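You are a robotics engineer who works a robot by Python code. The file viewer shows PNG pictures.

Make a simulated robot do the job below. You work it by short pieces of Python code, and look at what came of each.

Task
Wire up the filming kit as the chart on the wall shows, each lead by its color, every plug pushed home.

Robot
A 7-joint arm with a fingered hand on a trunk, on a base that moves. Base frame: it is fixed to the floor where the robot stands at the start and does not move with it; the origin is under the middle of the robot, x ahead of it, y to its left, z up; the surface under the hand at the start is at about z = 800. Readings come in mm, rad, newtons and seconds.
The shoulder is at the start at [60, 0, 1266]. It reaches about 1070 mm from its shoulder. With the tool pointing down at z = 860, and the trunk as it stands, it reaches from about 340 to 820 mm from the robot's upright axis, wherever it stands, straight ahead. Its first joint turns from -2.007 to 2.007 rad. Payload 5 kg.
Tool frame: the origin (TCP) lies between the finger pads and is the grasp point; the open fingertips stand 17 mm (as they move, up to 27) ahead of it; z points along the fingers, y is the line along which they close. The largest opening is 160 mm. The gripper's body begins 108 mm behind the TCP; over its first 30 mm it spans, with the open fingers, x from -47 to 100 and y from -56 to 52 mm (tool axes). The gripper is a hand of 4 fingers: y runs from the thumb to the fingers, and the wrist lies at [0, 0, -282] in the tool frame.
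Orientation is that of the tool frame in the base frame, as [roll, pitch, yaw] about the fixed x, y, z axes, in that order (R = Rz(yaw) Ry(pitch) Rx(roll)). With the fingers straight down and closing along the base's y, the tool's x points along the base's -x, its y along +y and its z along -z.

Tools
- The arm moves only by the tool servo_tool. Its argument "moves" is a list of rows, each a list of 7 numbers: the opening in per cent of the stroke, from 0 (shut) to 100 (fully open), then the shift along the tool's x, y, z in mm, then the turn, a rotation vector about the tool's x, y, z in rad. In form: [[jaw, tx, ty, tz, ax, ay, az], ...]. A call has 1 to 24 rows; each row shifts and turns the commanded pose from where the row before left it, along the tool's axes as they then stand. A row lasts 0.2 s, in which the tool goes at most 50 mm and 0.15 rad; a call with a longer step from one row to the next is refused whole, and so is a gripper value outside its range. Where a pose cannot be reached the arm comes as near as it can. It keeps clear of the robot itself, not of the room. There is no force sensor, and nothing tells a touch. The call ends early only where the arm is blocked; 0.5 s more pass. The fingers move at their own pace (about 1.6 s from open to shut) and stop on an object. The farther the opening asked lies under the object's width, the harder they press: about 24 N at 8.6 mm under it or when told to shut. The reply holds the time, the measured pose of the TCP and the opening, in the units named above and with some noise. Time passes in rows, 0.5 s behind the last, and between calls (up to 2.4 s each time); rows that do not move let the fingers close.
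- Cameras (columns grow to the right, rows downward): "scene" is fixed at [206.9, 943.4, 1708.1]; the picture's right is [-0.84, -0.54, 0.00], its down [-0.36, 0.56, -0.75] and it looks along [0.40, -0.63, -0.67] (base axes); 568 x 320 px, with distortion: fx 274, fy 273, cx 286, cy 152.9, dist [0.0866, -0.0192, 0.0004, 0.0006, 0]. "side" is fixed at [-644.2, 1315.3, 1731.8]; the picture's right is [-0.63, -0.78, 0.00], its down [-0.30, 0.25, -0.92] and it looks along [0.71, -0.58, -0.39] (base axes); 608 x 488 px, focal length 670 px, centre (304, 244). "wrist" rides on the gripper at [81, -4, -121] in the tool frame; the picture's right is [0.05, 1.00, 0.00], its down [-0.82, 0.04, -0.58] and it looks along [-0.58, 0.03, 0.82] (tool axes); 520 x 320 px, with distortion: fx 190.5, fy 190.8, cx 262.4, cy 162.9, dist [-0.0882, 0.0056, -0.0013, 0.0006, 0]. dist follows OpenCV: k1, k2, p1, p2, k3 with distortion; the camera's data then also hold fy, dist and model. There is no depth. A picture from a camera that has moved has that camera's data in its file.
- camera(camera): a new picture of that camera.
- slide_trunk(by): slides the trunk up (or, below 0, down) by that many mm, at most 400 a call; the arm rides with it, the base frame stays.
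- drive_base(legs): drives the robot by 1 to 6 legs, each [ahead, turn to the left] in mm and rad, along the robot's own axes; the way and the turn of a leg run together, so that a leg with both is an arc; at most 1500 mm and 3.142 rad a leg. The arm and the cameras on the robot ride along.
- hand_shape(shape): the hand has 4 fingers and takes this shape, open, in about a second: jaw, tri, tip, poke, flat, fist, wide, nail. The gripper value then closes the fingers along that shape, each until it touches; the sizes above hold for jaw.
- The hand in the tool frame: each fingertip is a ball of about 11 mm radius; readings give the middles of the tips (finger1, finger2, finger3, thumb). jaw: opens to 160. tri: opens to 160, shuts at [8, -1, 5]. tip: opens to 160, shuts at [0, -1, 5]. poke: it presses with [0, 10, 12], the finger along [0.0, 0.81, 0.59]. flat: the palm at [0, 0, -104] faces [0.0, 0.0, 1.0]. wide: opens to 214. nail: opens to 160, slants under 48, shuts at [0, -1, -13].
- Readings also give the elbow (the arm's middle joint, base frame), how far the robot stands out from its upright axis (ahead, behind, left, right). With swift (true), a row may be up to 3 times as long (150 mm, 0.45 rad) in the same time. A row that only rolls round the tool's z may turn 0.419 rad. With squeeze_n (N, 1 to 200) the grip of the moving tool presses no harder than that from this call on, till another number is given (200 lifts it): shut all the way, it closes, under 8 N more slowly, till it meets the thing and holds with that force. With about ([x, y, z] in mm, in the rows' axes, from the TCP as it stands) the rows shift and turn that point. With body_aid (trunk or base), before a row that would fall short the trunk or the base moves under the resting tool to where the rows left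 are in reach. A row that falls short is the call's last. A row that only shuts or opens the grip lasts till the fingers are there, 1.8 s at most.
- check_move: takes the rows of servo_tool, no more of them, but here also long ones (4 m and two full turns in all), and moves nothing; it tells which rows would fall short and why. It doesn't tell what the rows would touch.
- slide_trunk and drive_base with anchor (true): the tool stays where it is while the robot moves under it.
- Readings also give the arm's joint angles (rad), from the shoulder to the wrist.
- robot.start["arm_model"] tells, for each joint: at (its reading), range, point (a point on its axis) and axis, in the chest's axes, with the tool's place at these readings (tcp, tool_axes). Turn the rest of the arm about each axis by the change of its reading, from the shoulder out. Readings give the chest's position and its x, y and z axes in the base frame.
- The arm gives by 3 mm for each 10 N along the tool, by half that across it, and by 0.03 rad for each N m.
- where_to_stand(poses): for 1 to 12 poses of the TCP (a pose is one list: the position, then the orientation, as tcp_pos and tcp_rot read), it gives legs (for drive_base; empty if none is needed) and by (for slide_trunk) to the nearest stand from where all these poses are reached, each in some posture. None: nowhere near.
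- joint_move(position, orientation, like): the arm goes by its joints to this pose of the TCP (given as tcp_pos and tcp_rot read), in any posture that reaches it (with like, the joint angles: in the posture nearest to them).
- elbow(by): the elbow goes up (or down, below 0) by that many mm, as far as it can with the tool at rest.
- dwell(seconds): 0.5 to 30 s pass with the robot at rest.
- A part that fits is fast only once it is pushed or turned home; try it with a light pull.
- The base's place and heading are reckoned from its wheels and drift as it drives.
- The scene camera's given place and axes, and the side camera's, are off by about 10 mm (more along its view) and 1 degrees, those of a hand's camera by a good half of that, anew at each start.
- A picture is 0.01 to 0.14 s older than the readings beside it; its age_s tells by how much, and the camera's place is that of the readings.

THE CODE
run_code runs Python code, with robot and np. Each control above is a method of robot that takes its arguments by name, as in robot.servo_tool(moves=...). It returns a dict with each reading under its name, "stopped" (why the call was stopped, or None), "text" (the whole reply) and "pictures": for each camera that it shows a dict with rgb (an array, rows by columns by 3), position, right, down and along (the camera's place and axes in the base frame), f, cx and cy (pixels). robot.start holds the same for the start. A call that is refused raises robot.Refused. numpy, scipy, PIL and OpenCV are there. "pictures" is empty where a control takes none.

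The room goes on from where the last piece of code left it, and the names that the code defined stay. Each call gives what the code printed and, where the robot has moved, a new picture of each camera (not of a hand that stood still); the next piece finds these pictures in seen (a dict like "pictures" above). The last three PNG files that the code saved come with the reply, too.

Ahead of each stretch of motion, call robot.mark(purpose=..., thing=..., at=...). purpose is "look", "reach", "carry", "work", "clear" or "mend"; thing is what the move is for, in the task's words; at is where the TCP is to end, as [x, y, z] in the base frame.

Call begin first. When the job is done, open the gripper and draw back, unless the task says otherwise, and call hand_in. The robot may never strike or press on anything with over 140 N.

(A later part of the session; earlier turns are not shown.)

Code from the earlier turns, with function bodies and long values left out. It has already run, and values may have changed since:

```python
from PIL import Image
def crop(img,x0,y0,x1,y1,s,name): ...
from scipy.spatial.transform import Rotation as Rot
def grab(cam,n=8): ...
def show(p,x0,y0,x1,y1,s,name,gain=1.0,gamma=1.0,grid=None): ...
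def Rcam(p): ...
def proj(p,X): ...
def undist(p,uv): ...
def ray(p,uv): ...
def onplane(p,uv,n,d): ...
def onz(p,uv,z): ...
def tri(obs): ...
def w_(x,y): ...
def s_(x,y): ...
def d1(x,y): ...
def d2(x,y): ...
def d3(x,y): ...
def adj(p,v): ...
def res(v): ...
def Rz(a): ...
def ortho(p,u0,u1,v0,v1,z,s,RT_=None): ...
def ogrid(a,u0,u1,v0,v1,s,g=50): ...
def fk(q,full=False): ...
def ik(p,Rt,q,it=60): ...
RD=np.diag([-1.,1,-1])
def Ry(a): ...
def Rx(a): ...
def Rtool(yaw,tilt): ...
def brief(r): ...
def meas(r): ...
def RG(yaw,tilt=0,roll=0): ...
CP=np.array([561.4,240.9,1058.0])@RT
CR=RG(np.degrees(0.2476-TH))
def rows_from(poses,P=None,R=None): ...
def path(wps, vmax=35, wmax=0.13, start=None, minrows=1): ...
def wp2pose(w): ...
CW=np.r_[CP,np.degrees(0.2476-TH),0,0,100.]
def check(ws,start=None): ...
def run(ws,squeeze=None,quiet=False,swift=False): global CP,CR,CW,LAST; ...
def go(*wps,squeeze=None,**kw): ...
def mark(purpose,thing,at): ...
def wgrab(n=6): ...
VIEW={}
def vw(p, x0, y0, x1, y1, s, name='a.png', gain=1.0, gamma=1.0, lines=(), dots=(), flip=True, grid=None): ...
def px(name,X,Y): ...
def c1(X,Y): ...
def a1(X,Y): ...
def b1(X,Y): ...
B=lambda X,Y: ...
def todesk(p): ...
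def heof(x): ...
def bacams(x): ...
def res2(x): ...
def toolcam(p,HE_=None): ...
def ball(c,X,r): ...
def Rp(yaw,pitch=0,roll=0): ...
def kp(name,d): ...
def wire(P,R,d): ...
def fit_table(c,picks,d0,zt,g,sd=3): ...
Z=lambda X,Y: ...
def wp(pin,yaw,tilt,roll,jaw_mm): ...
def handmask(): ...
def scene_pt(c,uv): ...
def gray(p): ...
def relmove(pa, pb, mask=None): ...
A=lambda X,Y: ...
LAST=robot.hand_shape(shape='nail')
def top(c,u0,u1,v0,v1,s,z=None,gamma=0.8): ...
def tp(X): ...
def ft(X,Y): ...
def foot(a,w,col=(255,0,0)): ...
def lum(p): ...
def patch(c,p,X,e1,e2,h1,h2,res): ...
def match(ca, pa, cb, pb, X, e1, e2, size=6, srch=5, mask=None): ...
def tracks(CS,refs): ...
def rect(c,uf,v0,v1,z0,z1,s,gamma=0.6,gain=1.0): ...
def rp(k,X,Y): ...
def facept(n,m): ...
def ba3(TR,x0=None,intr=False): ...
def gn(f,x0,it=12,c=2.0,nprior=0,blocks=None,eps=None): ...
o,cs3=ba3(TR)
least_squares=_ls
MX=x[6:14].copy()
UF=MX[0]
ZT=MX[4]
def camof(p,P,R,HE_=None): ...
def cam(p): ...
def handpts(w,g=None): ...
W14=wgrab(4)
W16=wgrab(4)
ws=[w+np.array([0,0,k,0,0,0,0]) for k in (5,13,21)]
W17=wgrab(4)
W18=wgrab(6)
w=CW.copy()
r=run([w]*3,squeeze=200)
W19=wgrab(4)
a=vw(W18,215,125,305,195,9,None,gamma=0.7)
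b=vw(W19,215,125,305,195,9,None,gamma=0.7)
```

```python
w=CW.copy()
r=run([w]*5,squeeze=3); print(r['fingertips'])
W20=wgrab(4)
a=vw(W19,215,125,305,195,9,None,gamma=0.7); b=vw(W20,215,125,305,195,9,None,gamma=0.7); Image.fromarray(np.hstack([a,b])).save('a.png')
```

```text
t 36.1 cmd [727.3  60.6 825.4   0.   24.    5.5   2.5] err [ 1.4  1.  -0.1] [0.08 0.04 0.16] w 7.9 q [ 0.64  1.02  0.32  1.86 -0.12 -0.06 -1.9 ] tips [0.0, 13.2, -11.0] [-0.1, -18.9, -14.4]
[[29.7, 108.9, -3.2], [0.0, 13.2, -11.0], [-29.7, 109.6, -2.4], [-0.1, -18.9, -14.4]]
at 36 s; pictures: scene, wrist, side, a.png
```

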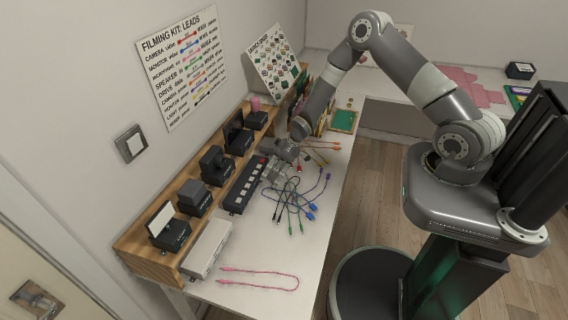

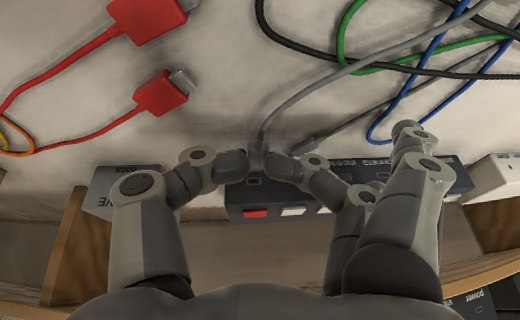

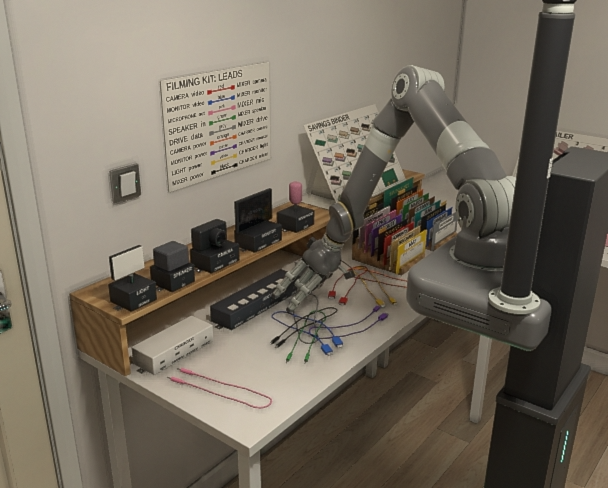

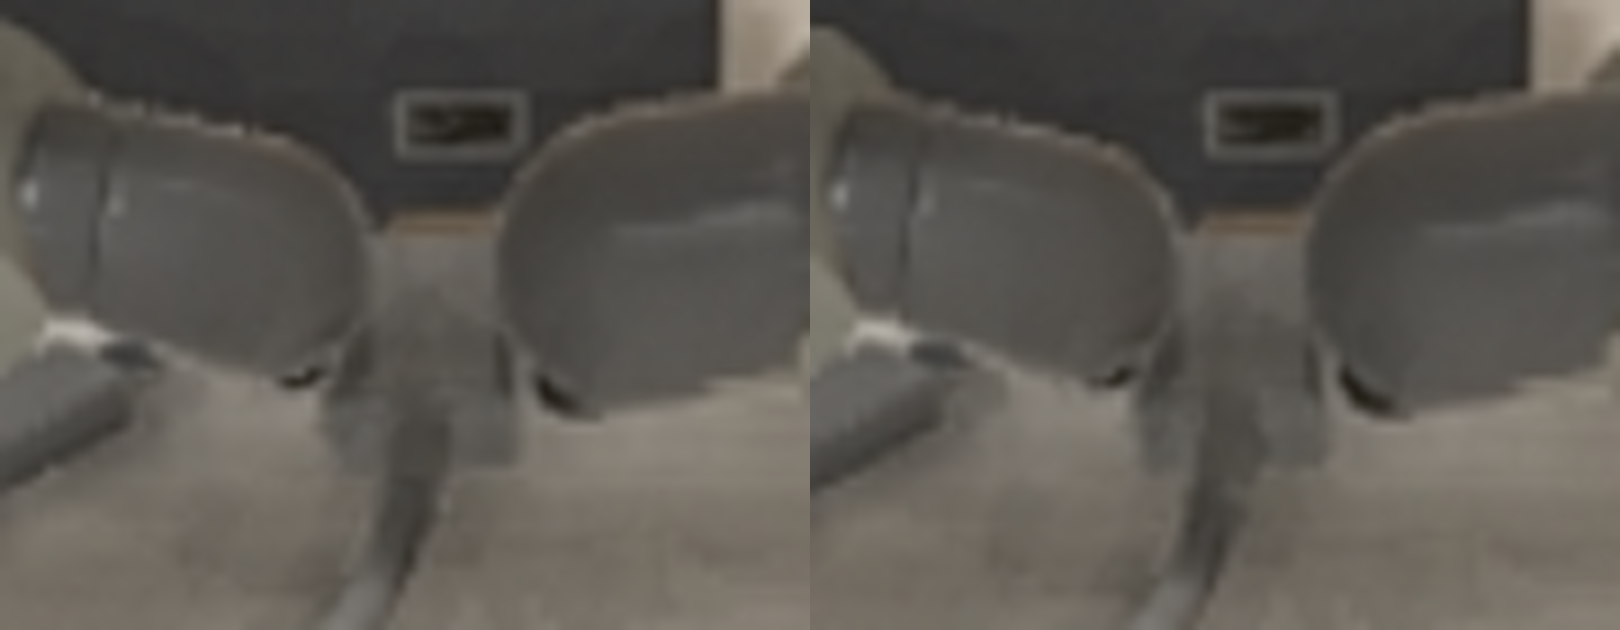

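```python
VIEW['z']=(205,110,12,1320,1020,True)
pk={'rlt':Z(485,695),'rrt':Z(684,788),'rrb':Z(672,840),'rlb':Z(488,745),'flt':Z(652,450),'frt':Z(845,525),'tlt':Z(730,400),'trt':Z(856,458)}
y,c_=fit_table(cs3[13],pk,np.array([26,16,8,7.5,12,4.5]),ZT,[668,104,-64],sd=np.array([3,2,1,3,1,.3])); print(y.round(1),c_)
VIEW['z']=(205,115,10,1100,800,True)
pk={'rlt':Z(407,428),'rrt':Z(600,468),'rrb':Z(595,548),'rlb':Z(415,510),'flt':Z(555,290),'frt':Z(728,308),'tlt':Z(605,272),'trt':Z(728,288)}
y,c_=fit_table(cam(W14),pk,np.array([26,16,8,7.5,12,4.5]),ZT,[668,104,-64],sd=np.array([3,2,1,3,1,.3])); print(y.round(1),c_)
W20b=wgrab(12)
def vwn(p,x0,y0,x1,y1,s,name='a.png',lo=2,hi=99,**kw):
    a=p['img'][int(y0):int(y1),int(x0):int(x1)]; l,h=np.percentile(a,[lo,hi]); q=dict(p); q['img']=np.clip((p['img']-l)/(h-l),0,1)*255
    return vw(q,x0,y0,x1,y1,s,name,**kw)
vwn(W20b,232,132,282,192,18,'a.png');
```

```text
[667.9 104.7 -63.9  25.6  16.4   8.4   8.   11.6   4.5] 8.9056222198294
[668.3 105.6 -65.1  24.6  16.2   7.3   5.7  11.8   4.5] 14.736885384312135
at 36 s; pictures: a.png
```

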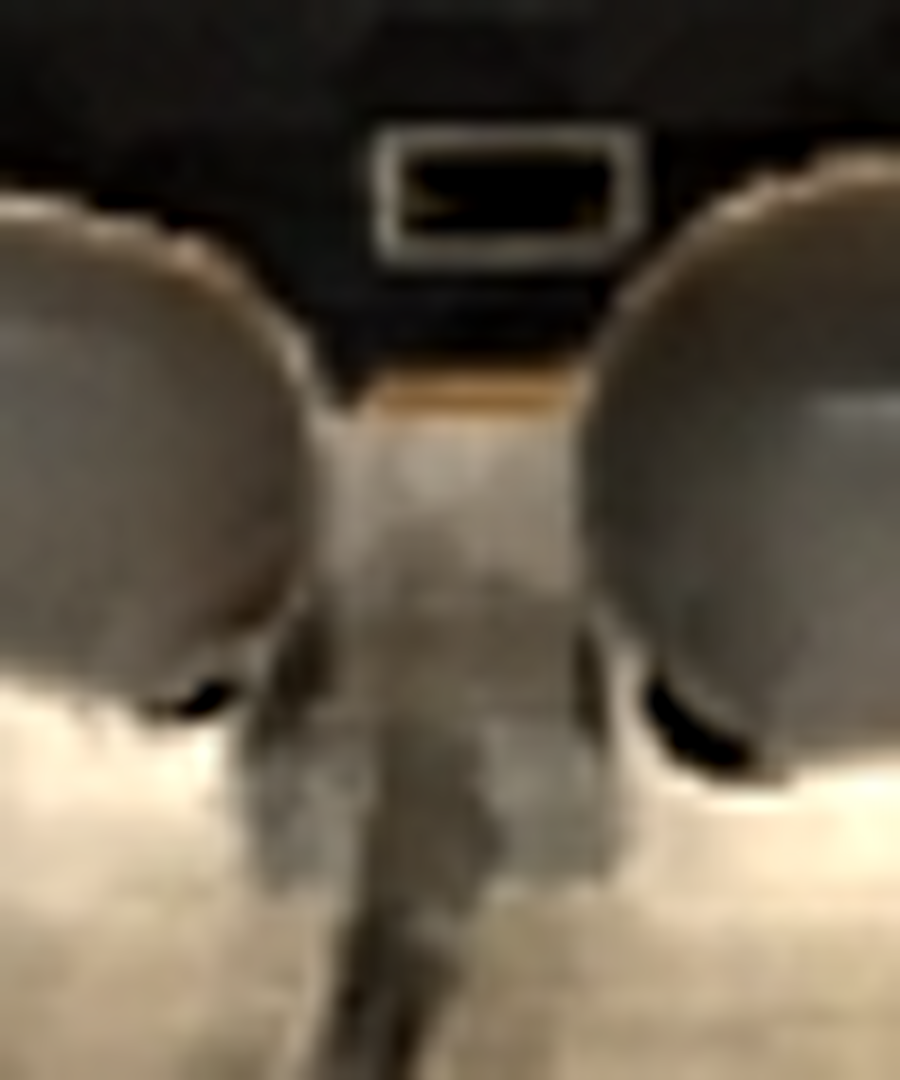

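```python
DIM={'A':np.array([26,16.2,8,8,12,4.5])}
pkH={'rlt':A(238,728),'rrt':A(622,722),'rlb':A(255,895),'rrb':A(618,890),'flt':A(303,416),'tlt':A(372,373),'trt':A(590,364)}
def fit_pose(c,picks,d,g,sd,spx=0.3):
    # g: [u,v,z,yaw,pitch,roll] of the shoulder, sd: prior widths
    g=np.array(g,float); sd=np.array(sd,float)
    def f(y):
        R=Rp(*y[3:]); return np.r_[(y-g)/sd,np.concatenate([(proj(c,y[:3]+R@kp(k,d))-uv)/spx for k,uv in picks.items()])]
    o=least_squares(f,g,x_scale=1.0); return o.x,np.sqrt(np.diag(np.linalg.inv(o.jac.T@o.jac))),o.cost
# on the desk just after closing (9x picture, right half)
VIEW['z']=(215,115,9,810,630,True); Z2=lambda X,Y: px('z',X-810,Y)
pk16={'rlt':Z2(1130,295),'rrt':Z2(1326,295),'rlb':Z2(1138,378),'rrb':Z2(1324,376),'flt':Z2(1170,140),'tlt':Z2(1205,118),'trt':Z2(1315,114)}
y16,s_,c_=fit_pose(cam(W16),pk16,DIM['A'],[672,110,ZT+4,-40,0,0],[10,10,.3,10,1,2]); print('desk',y16.round(1),s_.round(1),c_)
Pt=W16['CR'].T@(y16[:3]-W16['CP']); print('in tool',Pt)
g=CP+CR@Pt
y20,s_,c_=fit_pose(cam(W20b),pkH,DIM['A'],[*g,0,0,0],[1,3,3,10,10,10]); print('hand',y20.round(1),s_.round(1),c_, CR.T@(y20[:3]-CP))
c20=cam(W20b); print('socket',onplane(c20,A(508,197),[1,0,0],UF+0.45),facept('s5',MX))
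for sp in [(122,-12),(116,-7),(109,-3),(96,4.5)]:
    print(sp,[(CP+CR@np.array([xx,sp[0],sp[1]])-y20[:3]).round(1) for xx in (-30,30)])
print('thumb',CP+CR@np.array(LAST['fingertips'][3])-y20[:3],'finger',CP+CR@np.array(LAST['fingertips'][1])-y20[:3])
vwn(W20b,232,132,282,192,14,'b.png',lines=[(proj(c20,l),(0,255,0)) for l in wire(y20[:3],Rp(*y20[3:]),DIM['A'])]);
```

```text
desk [669.7 108.3 806.1 -43.6   0.3  -0.8] [0.4 0.3 0.3 0.4 0.4 0.7] 11.155899879836335
in tool [-10.136  -3.402   1.706]
hand [738.9  57.3 826.1  -2.7   0.6  -0.7] [0.8 0.1 0.5 0.4 0.5 0.8] 14.058156753333353 [-11.029  -3.292   3.784]
socket [774.233  56.088 824.974] [774.225  56.626 825.25 ]
(122, -12) [array([ 10.9, 122.6,  34. ]), array([-43.9, 124.9,   9.8])]
(116, -7) [array([ 12.9, 117.1,  28.9]), array([-41.9, 119.4,   4.6])]
(109, -3) [array([ 14.6, 110.4,  24.6]), array([-40.2, 112.8,   0.3])]
(96, 4.5) [array([17.6, 98.2, 16.5]), array([-37.2, 100.5,  -7.7])]
thumb [-17.38  -16.703  10.615] finger [-16.088  15.551  10.56 ]
at 36 s; pictures: b.png
```

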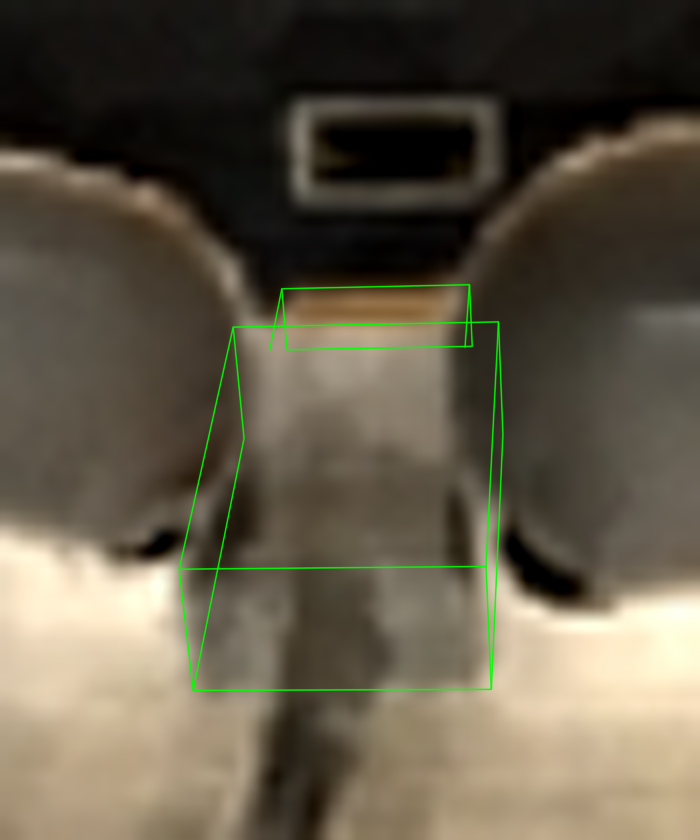

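```python
def R2w(R):
    # inverse of RG: R = Rz(yaw) Rx(roll) Ry(-tilt) RD
    a=Rot.from_matrix(R@RD.T).as_euler('ZXY',degrees=True); return a[0],-a[2],a[1]
def set_inhand(p,y):
    global IH
    IH=(p['CR'].T@(y[:3]-p['CP']),p['CR'].T@Rp(*y[3:]))
def wplug(P,ang,jaw):
    # hand waypoint that puts the held plug's shoulder at P with [yaw,pitch,roll]
    R=Rp(*ang)@IH[1].T; yw,ti,ro=R2w(R)
    yw=yw+360*np.round((CW[3]-yw)/360)
    return np.r_[np.array(P,float)-R@IH[0],yw,ti,ro,jaw/1.6]
set_inhand(W20b,y20)
w=wplug([741,56.2,826.5],[1.0,0.6,1.3],4); print(w)
r=run([w]*5,squeeze=1); print(r['fingertips'])
W21=wgrab(6); c21=cam(W21)
vwn(W21,232,132,282,192,14,'b.png',lines=[(proj(c21,l),(0,255,0)) for l in wire(CP+CR@IH[0],CR@IH[1],DIM['A'])]);
```

```text
[729.192  58.846 825.897   3.688  24.076   7.538   2.5  ]
t 37.6 cmd [729.2  58.8 825.9   3.7  24.1   7.5   2.5] err [ 0.3 -2.  -0.6] [-0.12  0.08 -0.24] w 8.1 q [ 0.73  1.05  0.39  1.83 -0.21  0.01 -1.96] tips [0.0, 13.2, -11.0] [0.7, -18.5, -13.6]
[[30.3, 119.4, -9.9], [0.0, 13.2, -11.0], [-29.4, 118.9, -9.2], [0.7, -18.5, -13.6]]
at 38 s; pictures: scene, wrist, side, b.png
```

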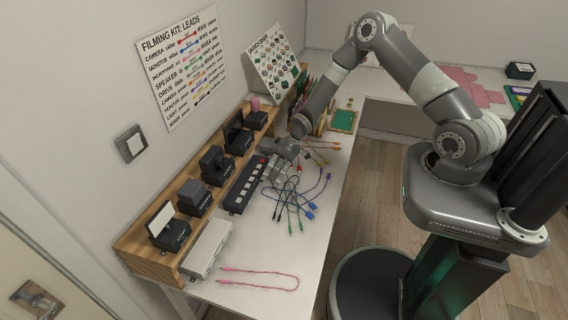

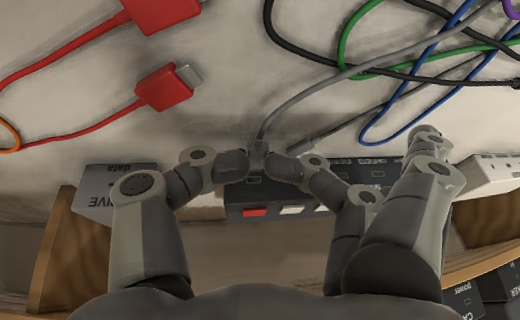

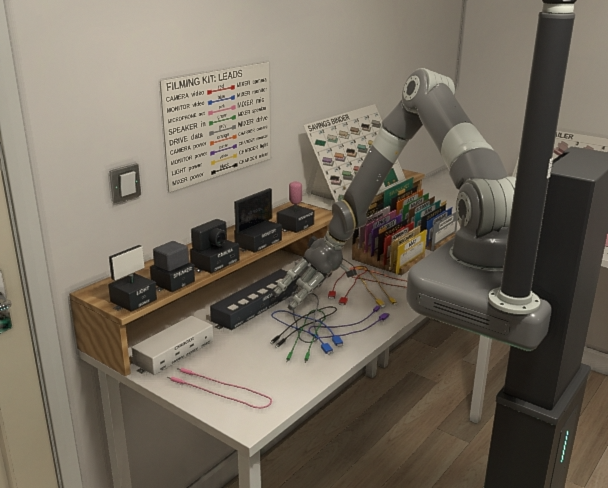

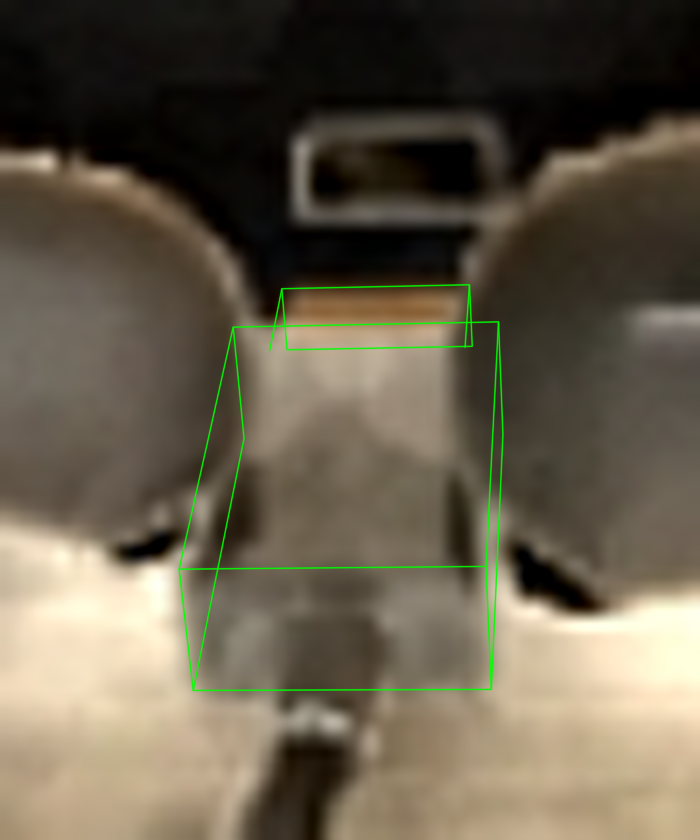

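```python
def plugnow(): return CP+CR@IH[0], CR@IH[1]
def sparecheck(w,sp=None):
    P,R,j=wp2pose(w); t=LAST['fingertips'] if sp is None else sp
    return [(P+R@np.array(t[i])).round(1) for i in (2,0)]
print('socket',onplane(c21,px('b',399,168),[1,0,0],UF+0.45))
print('at home',sparecheck(wplug([774.2,56.5,825.3],[1,0.6,1.3],4)))
mark('work','gray lead into MIXER drive',[762,58,825])
r=go(wplug([763,56.8,825.6],[1.0,0.6,1.3],4),vmax=9)
W22=wgrab(8); c22=cam(W22)
vwn(W22,232,132,282,192,14,'b.png',lines=[(proj(c22,l),(0,255,0)) for l in wire(*plugnow(),DIM['A'])]);
vwn(W22,238,150,274,186,24,'a.png');
```

```text
socket [774.233  56.912 825.131]
at home [array([778. , 175.6, 860.5]), array([723.1, 175.7, 837.1])]
t 38.9 cmd [751.2  59.4 825.    3.7  24.1   7.5   2.5] err [-0.  -0.7 -0.2] [-0.12  0.08 -0.18] w 8.0 q [ 0.7   1.08  0.39  1.76 -0.22  0.06 -1.96] tips [0.0, 13.2, -11.0] [0.7, -18.5, -13.6]
at 39 s; pictures: scene, wrist, side, b.png, a.png
```

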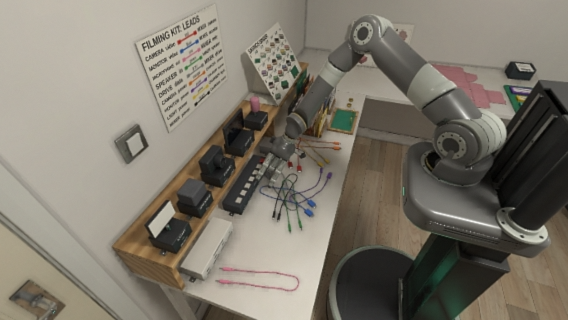

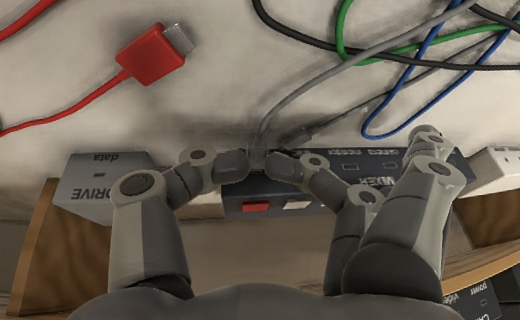

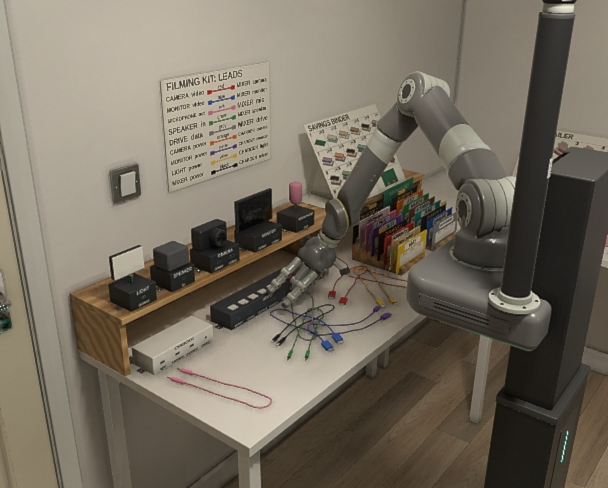

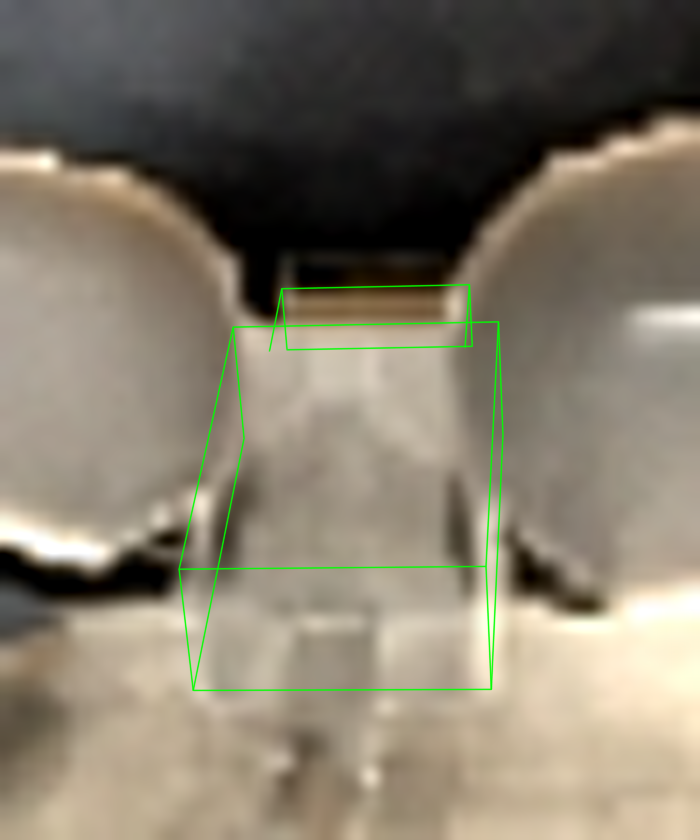

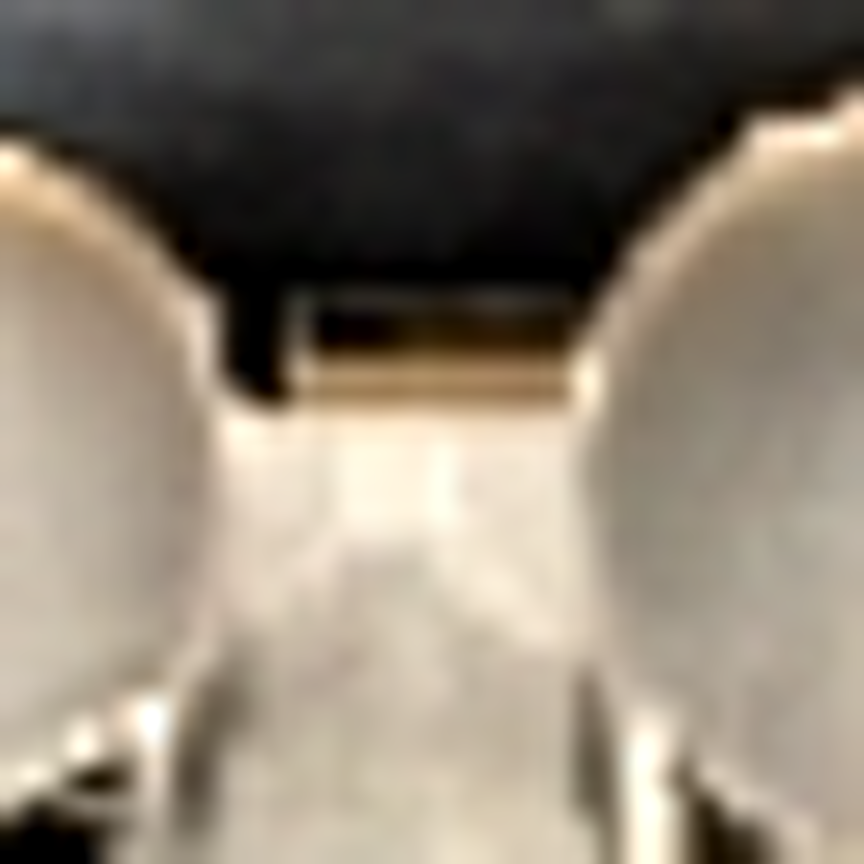

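```python
VIEW['z']=(232,132,18,900,1080,True)
print('rim earlier',[onplane(c20,Z(*q),[1,0,0],UF+0.45).round(2) for q in [(386,140),(628,137),(630,248),(390,253)]])
print('rim corner now',onplane(c22,A(295,297),[1,0,0],UF+0.45))
P,R=plugnow(); print('tip',P+R@[8,0,0])
Image.fromarray(rect(c22,UF,10,335,792,856,4)).save('c.png')
```

```text
rim earlier [array([774.23,  62.83, 828.79]), array([774.23,  49.18, 828.43]), array([774.23,  49.23, 821.49]), array([774.23,  63.02, 821.7 ])]
rim corner now [774.233  63.051 828.582]
tip [770.998  56.94  825.684]
at 39 s; pictures: c.png
```

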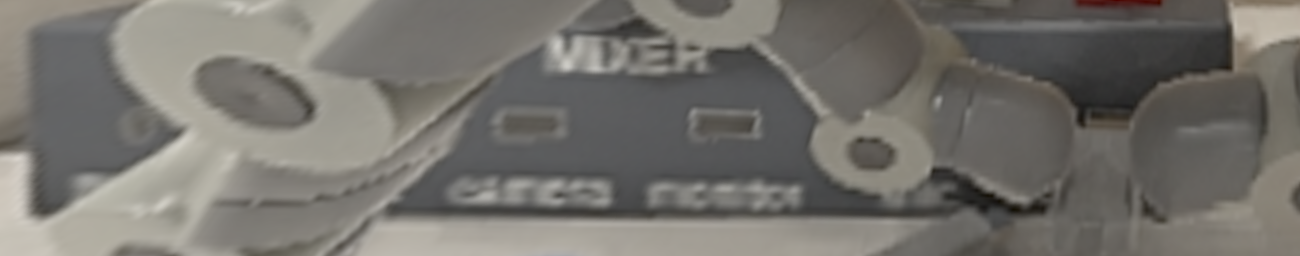

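```python
ang=[1.0,0.6,1.3]
r=run([wplug([765,56.1,825.1],ang,4),wplug([767.5,56.1,825.1],ang,4),wplug([770.5,56.1,825.1],ang,4)]); print(r['fingertips'])
W23=wgrab(6); c23=cam(W23); print(relmove(W22,W23))
a=vwn(W22,232,132,282,192,12,None,lines=[(proj(c23,l),(0,255,0)) for l in wire(*plugnow(),DIM['A'])]); b=vwn(W23,232,132,282,192,12,None,lines=[(proj(c23,l),(0,255,0)) for l in wire(*plugnow(),DIM['A'])]); Image.fromarray(np.hstack([a,b])).save('a.png')
```

```text
t 39.9 cmd [758.7  58.7 824.5   3.7  24.1   7.5   2.5] err [1.9 1.5 2. ] [-0.12  0.08 -0.24] w 8.0 q [ 0.7   1.08  0.39  1.74 -0.22  0.07 -1.96] tips [0.0, 13.2, -11.0] [0.7, -18.5, -13.6]
[[30.3, 119.4, -9.9], [0.0, 13.2, -11.0], [-30.6, 119.3, -10.7], [0.7, -18.5, -13.6]]
(array([0.82, 0.72, 0.51]), array([ 0.02,  0.  , -0.04]), 203, 0.67)
at 40 s; pictures: scene, wrist, side, a.png
```

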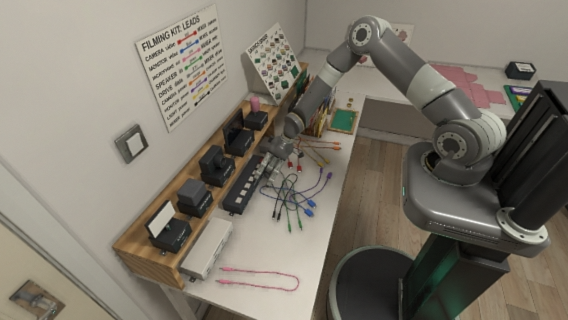

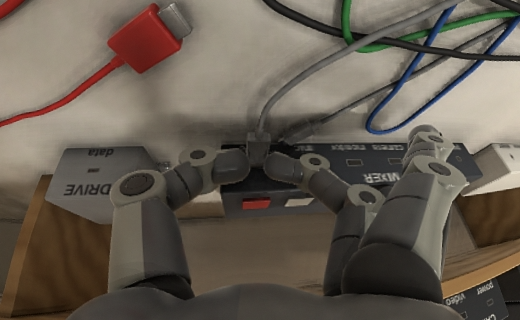

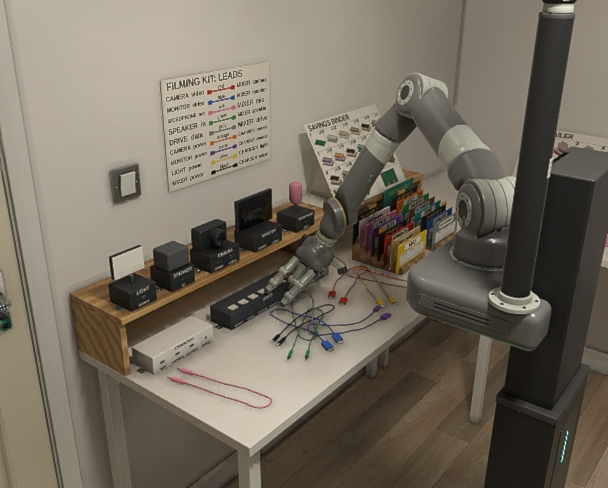

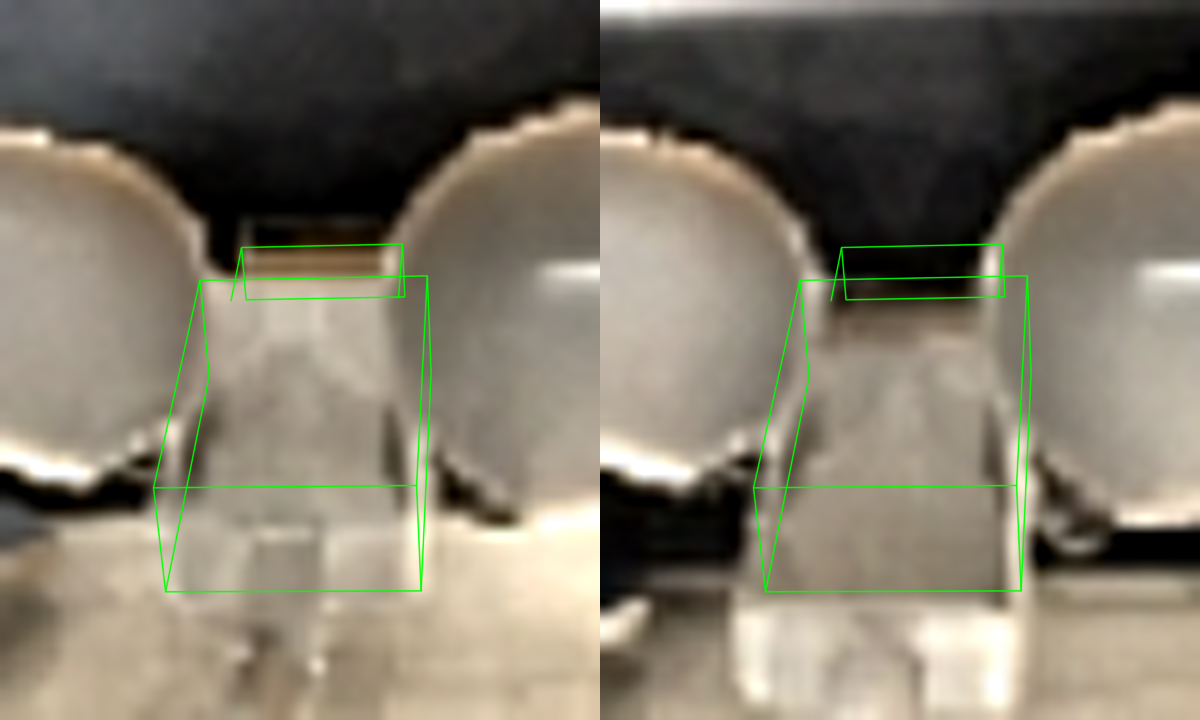

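```python
W23=wgrab(12); c23=cam(W23)
vwn(W23,236,124,280,176,20,'a.png',gamma=0.8);
Image.fromarray(rect(c23,UF,10,335,792,856,4)).save('c.png')
```

```text
at 40 s; pictures: a.png, c.png
```

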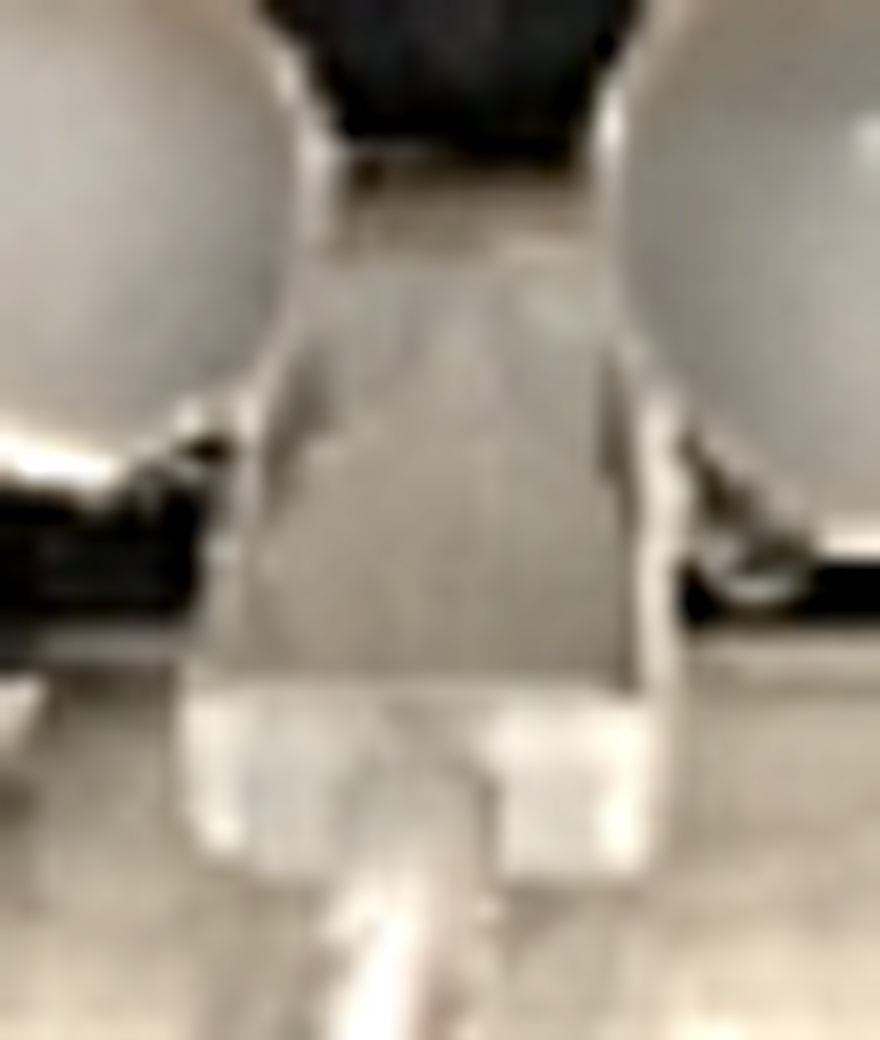

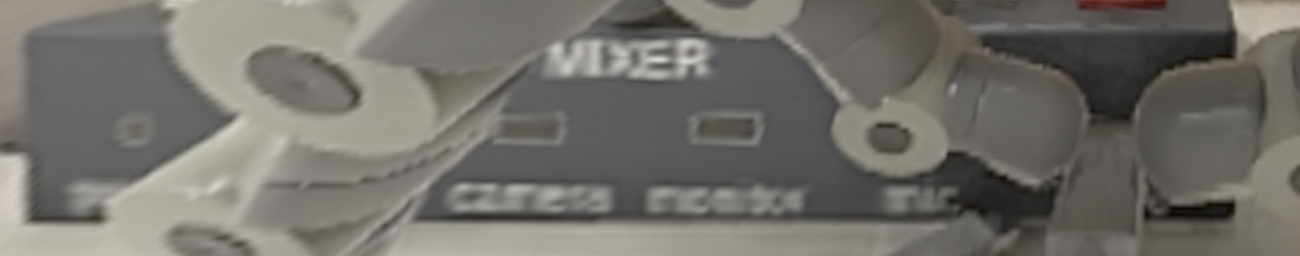

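```python
pk={'rlt':A(178,683),'rrt':A(672,695),'rlb':A(205,872),'rrb':A(655,882),'fct':A(455,260),'tct':A(462,178)}
y23,s_,c_=fit_pose(c23,pk,DIM['A'],[765,56,825,1,3,1],[3,3,3,4,10,10]); print(y23.round(1),s_.round(1),c_)
print('tip',y23[:3]+Rp(*y23[3:])@[8,0,0]); print('rim top',onplane(c23,A(400,150),[1,0,0],UF+0.45))
print('thumb',CP+CR@np.array(LAST['fingertips'][3])-y23[:3],'finger',CP+CR@np.array(LAST['fingertips'][1])-y23[:3])
vwn(W23,236,124,280,176,14,'b.png',gamma=0.8,lines=[(proj(c23,l),(0,255,0)) for l in wire(y23[:3],Rp(*y23[3:]),DIM['A'])]);
```

```text
[757.3  56.  827.4   2.7   4.    4.4] [1.  0.2 0.6 0.4 0.6 0.9] 9.527292976989663
tip [765.236  56.389 827.943]
rim top [774.233  60.107 826.821]
thumb [ -3.464 -17.555   6.712] finger [-3.807 14.188  8.8  ]
at 40 s; pictures: b.png
```

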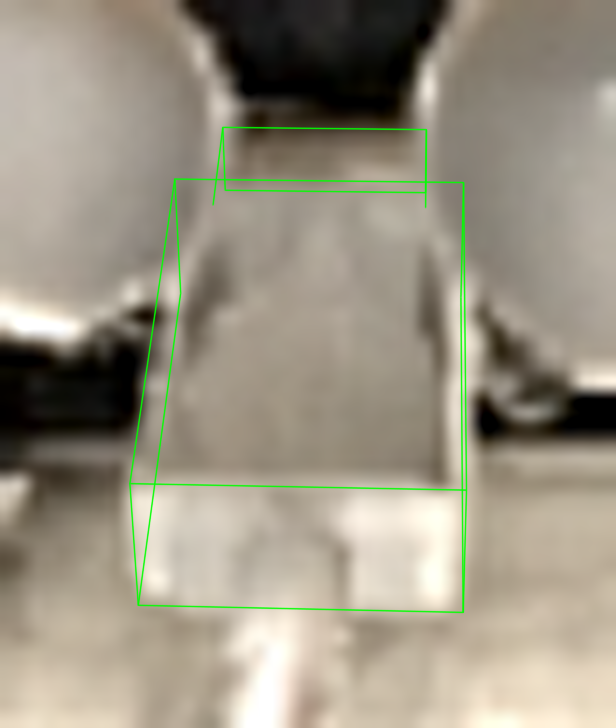

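```python
mark('mend','gray lead, big plug',[715,60,805])
PIN=np.array([0,-2.6,-12.5])
r=go(wp([738,57,834],2,25,7.5,4),wp([727,58,824],0,27,7.5,4),wp([726,58,817.2],0,27,7.5,4),vmax=10)
w=CW.copy(); w[6]=23/1.6
r=run([w],squeeze=5); print(r['fingertips'])
W24=wgrab(6); c24=cam(W24)
vwn(W24,222,118,296,186,14,'a.png',gamma=0.8);
```

```text
t 41.3 cmd [731.7  62.  806.5   0.   27.    7.5   2.5] err [1.  0.3 1.2] [-0.21  0.06 -0.05] w 8.0 q [ 0.7   1.09  0.37  1.85 -0.16 -0.14 -1.88] tips [0.0, 13.2, -11.0] [0.7, -18.5, -13.6]
t 42.8 cmd [731.7  62.  806.5   0.   27.    7.5  14.4] err [1.  0.3 1.3] [-0.16  0.06  0.15] w 22.0 q [ 0.7   1.09  0.37  1.85 -0.16 -0.14 -1.88] tips [-0.2, 22.7, -11.2] [0.2, -24.6, -12.2]
[[30.2, 124.0, -13.9], [-0.2, 22.7, -11.2], [-30.2, 124.1, -14.4], [0.2, -24.6, -12.2]]
at 43 s; pictures: scene, wrist, side, a.png
```

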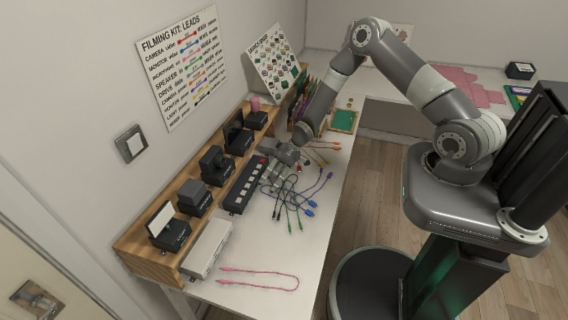

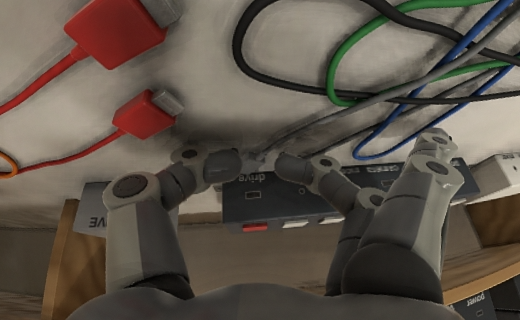

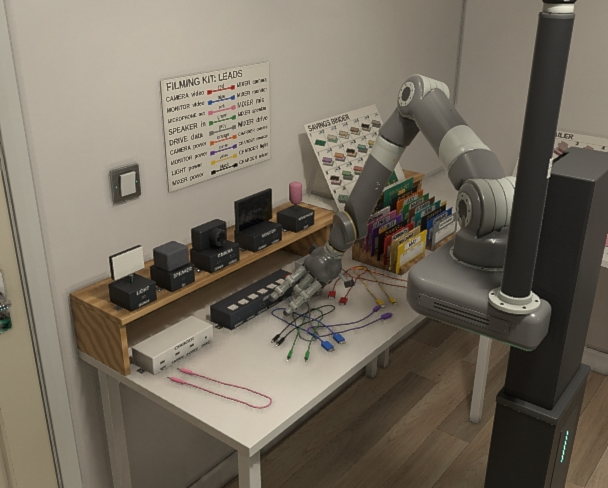

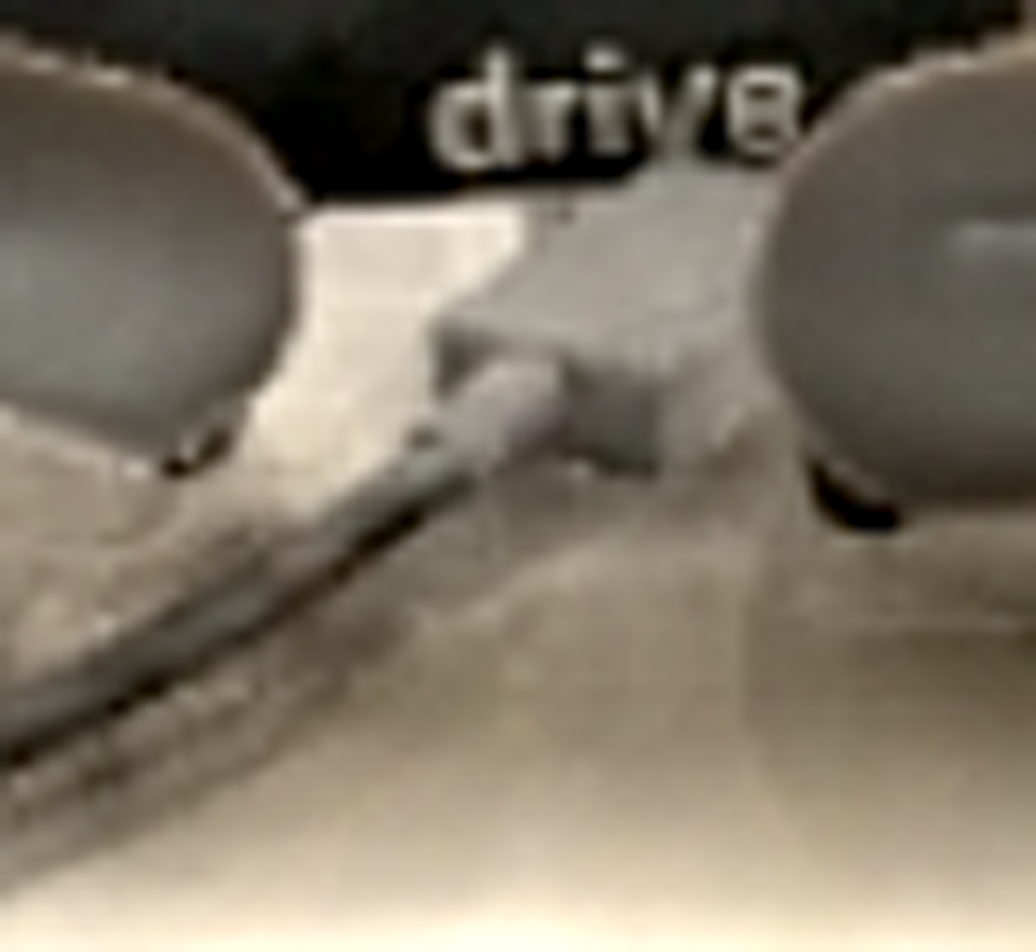

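```python
pk={'rlt':A(428,320),'rrt':A(672,370),'rrb':A(668,480),'rlb':A(432,420)}
y24,s_,c_=fit_pose(c24,pk,DIM['A'],[750,50,ZT+4-1.2,-25,0,0],[20,20,.5,20,1,5]); print(y24.round(1),s_.round(1),c_)
print('rear',y24[:3]+Rp(*y24[3:])@[-26,0,0]); print('thumb',CP+CR@np.array(LAST['fingertips'][3]),'finger',CP+CR@np.array(LAST['fingertips'][1]))
vwn(W24,222,118,296,186,10,'b.png',gamma=0.8,lines=[(proj(c24,l),(0,255,0)) for l in wire(y24[:3],Rp(*y24[3:]),DIM['A'])]);
a=top(c24,620,790,-60,260,4); foot(a,wp([728,58,815],0,27,7.5,24)); Image.fromarray(a).save('c.png')
```

```text
[759.8  48.6 804.9 -25.3   0.9   3.8] [1.3 0.8 0.5 1.8 0.9 1.2] 4.389051773340879
rear [736.326  59.71  804.513]
thumb [725.958  36.235 813.973] finger [726.768  83.223 819.444]
at 43 s; pictures: b.png, c.png
```

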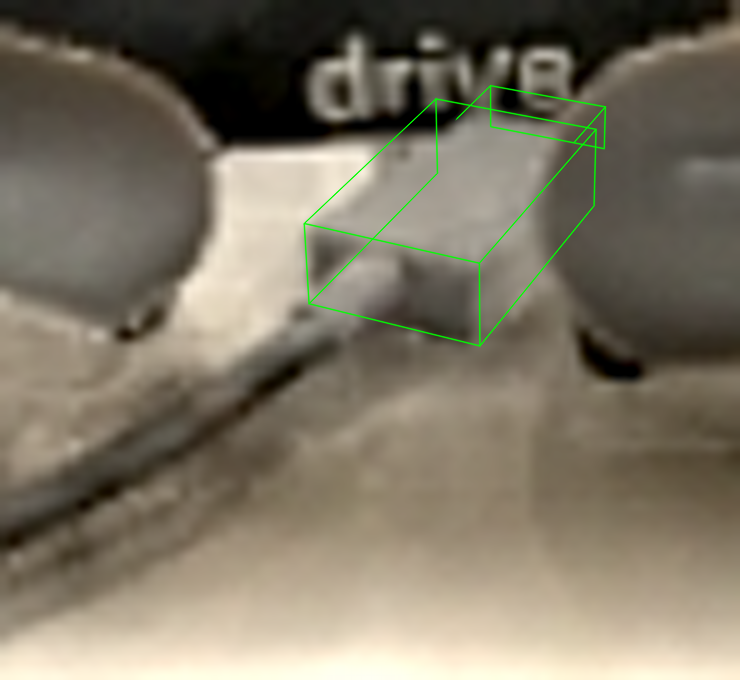

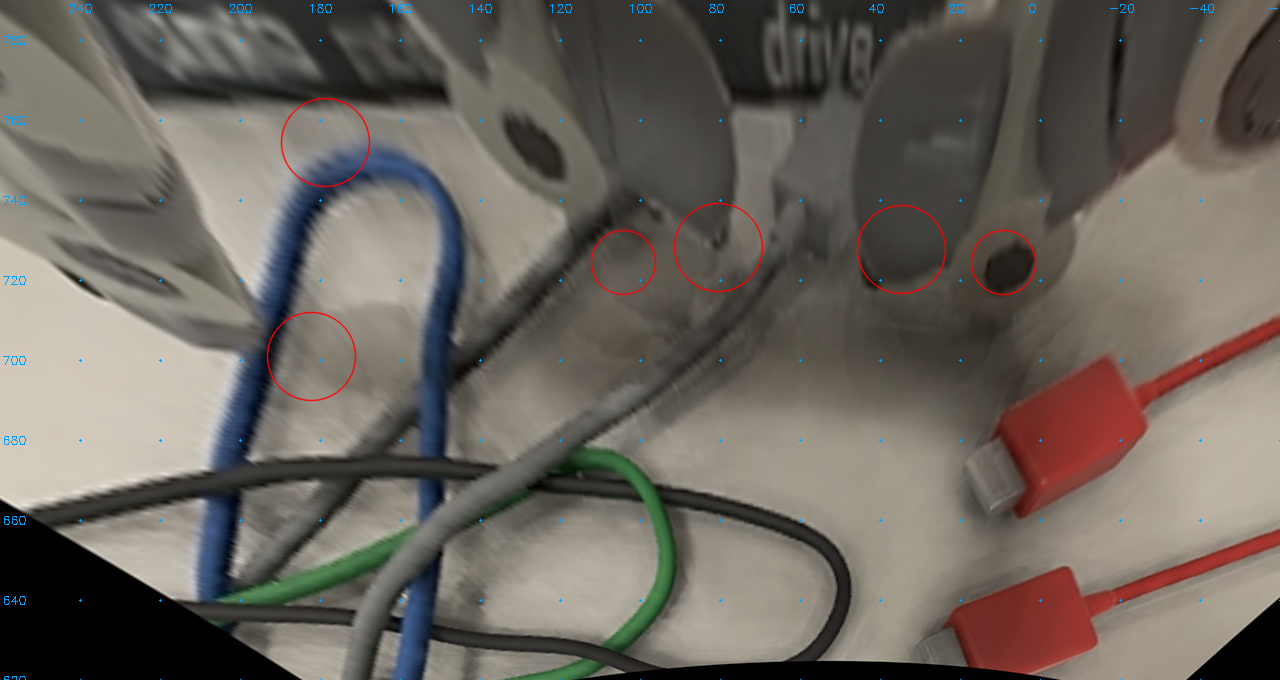

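```python
PIN=np.array([0,-1.0,-11.7])
w1=wp([730,56,817],2,27,7.5,23); w2=wp([737.5,55.5,816.5],2,27,7,23); w3=wp([737.5,55.5,815.0],2,27,7,23)
print(sparecheck(w3))
r=run([w1,w2,w3]); W25=wgrab(3)
w4=w3.copy(); w4[6]=0
r=run([w4],squeeze=4); print(r['fingertips'])
W26=wgrab(6)
a=vwn(W25,222,122,296,186,10,None,gamma=0.8); b=vwn(W26,222,122,296,186,10,None,gamma=0.8); Image.fromarray(np.hstack([a,b])).save('a.png')
```

```text
[array([758.9, 178.5, 846.2]), array([705.2, 179.9, 818.6])]
t 43.6 cmd [742.7  57.9 804.8   2.   27.    7.   14.4] err [1.2 0.4 1.2] [0.29 0.07 0.01] w 22.0 q [ 0.72  1.11  0.39  1.81 -0.2  -0.09 -1.91] tips [-0.2, 22.7, -11.2] [0.2, -24.6, -12.2]
t 44.7 cmd [742.7  57.9 804.8   2.   27.    7.    0. ] err [0.9 0.7 1.5] [ 0.24  0.02 -0.07] w 15.2 q [ 0.72  1.11  0.38  1.81 -0.2  -0.1  -1.91] tips [-0.3, 16.2, -11.8] [-0.8, -20.5, -13.7]
[[29.8, 118.2, -8.8], [-0.3, 16.2, -11.8], [-30.1, 114.9, -6.8], [-0.8, -20.5, -13.7]]
at 45 s; pictures: scene, wrist, side, a.png
```

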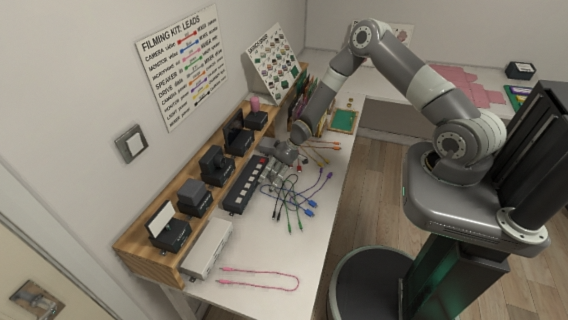

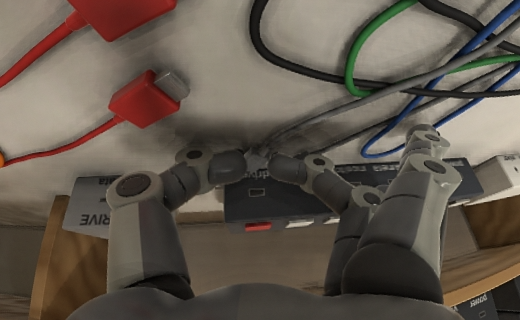

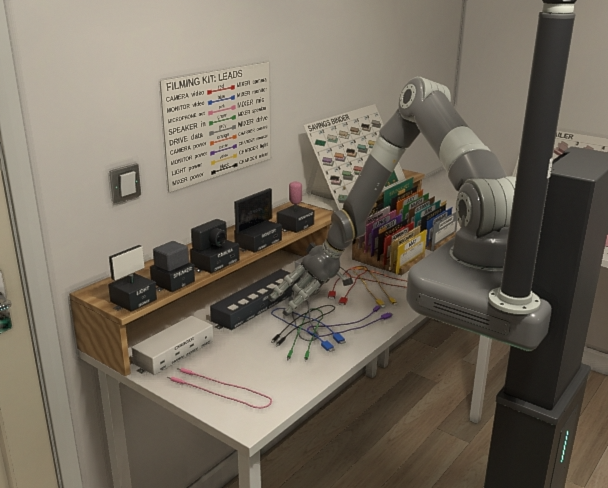

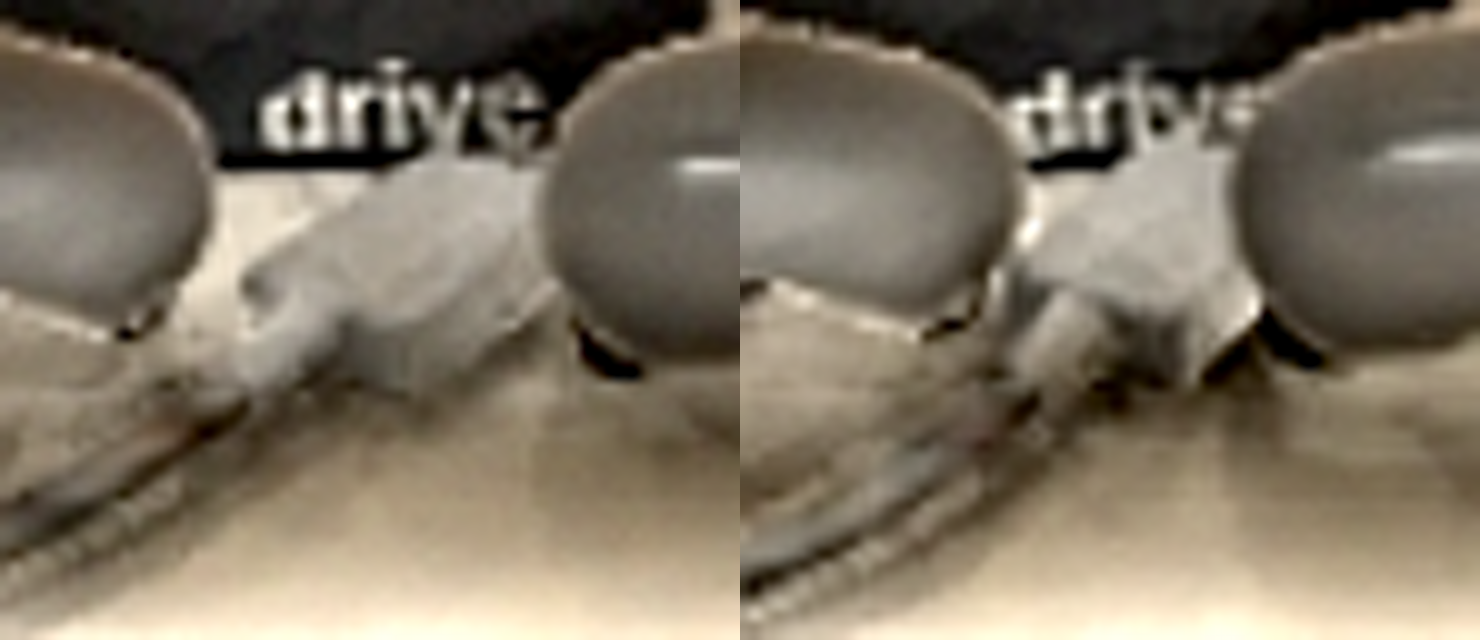

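```python
mark('carry','gray lead, big plug',[750,57,826])
PIN=np.array([0,-2.2,-12.7]); p0=CP+CR@PIN
r=run([wp(p0+[-2,0,6],3,27,7,0),wp(p0+[-6,-3,15],5,27,7,0),wp(p0+[-10,-14,24],8,27,7,0),wp(p0+[-12,-26,28],10,27,7,0),wp(p0+[-12,-20,26],11,27,7,0),wp(p0+[-12,-6,22],12,27,7,0),wp(p0+[-12,0,21],12,27,7,0)],squeeze=6); print(r['fingertips'])
W27=wgrab(8)
vwn(W27,222,118,296,196,12,'a.png',gamma=0.8);
```

```text
t 46.6 cmd [730.   58.9 825.8  12.   27.    7.    0. ] err [ 0.3 -0.3 -0.3] [-0.16 -0.06  0.27] w 0.2 q [ 0.84  1.1   0.49  1.82 -0.38  0.03 -2.04] tips [-0.4, 6.9, -11.9] [0.7, -12.0, -13.8]
[[29.8, 116.9, -8.7], [-0.4, 6.9, -11.9], [-30.3, 116.4, -8.9], [0.7, -12.0, -13.8]]
at 47 s; pictures: scene, wrist, side, a.png
```

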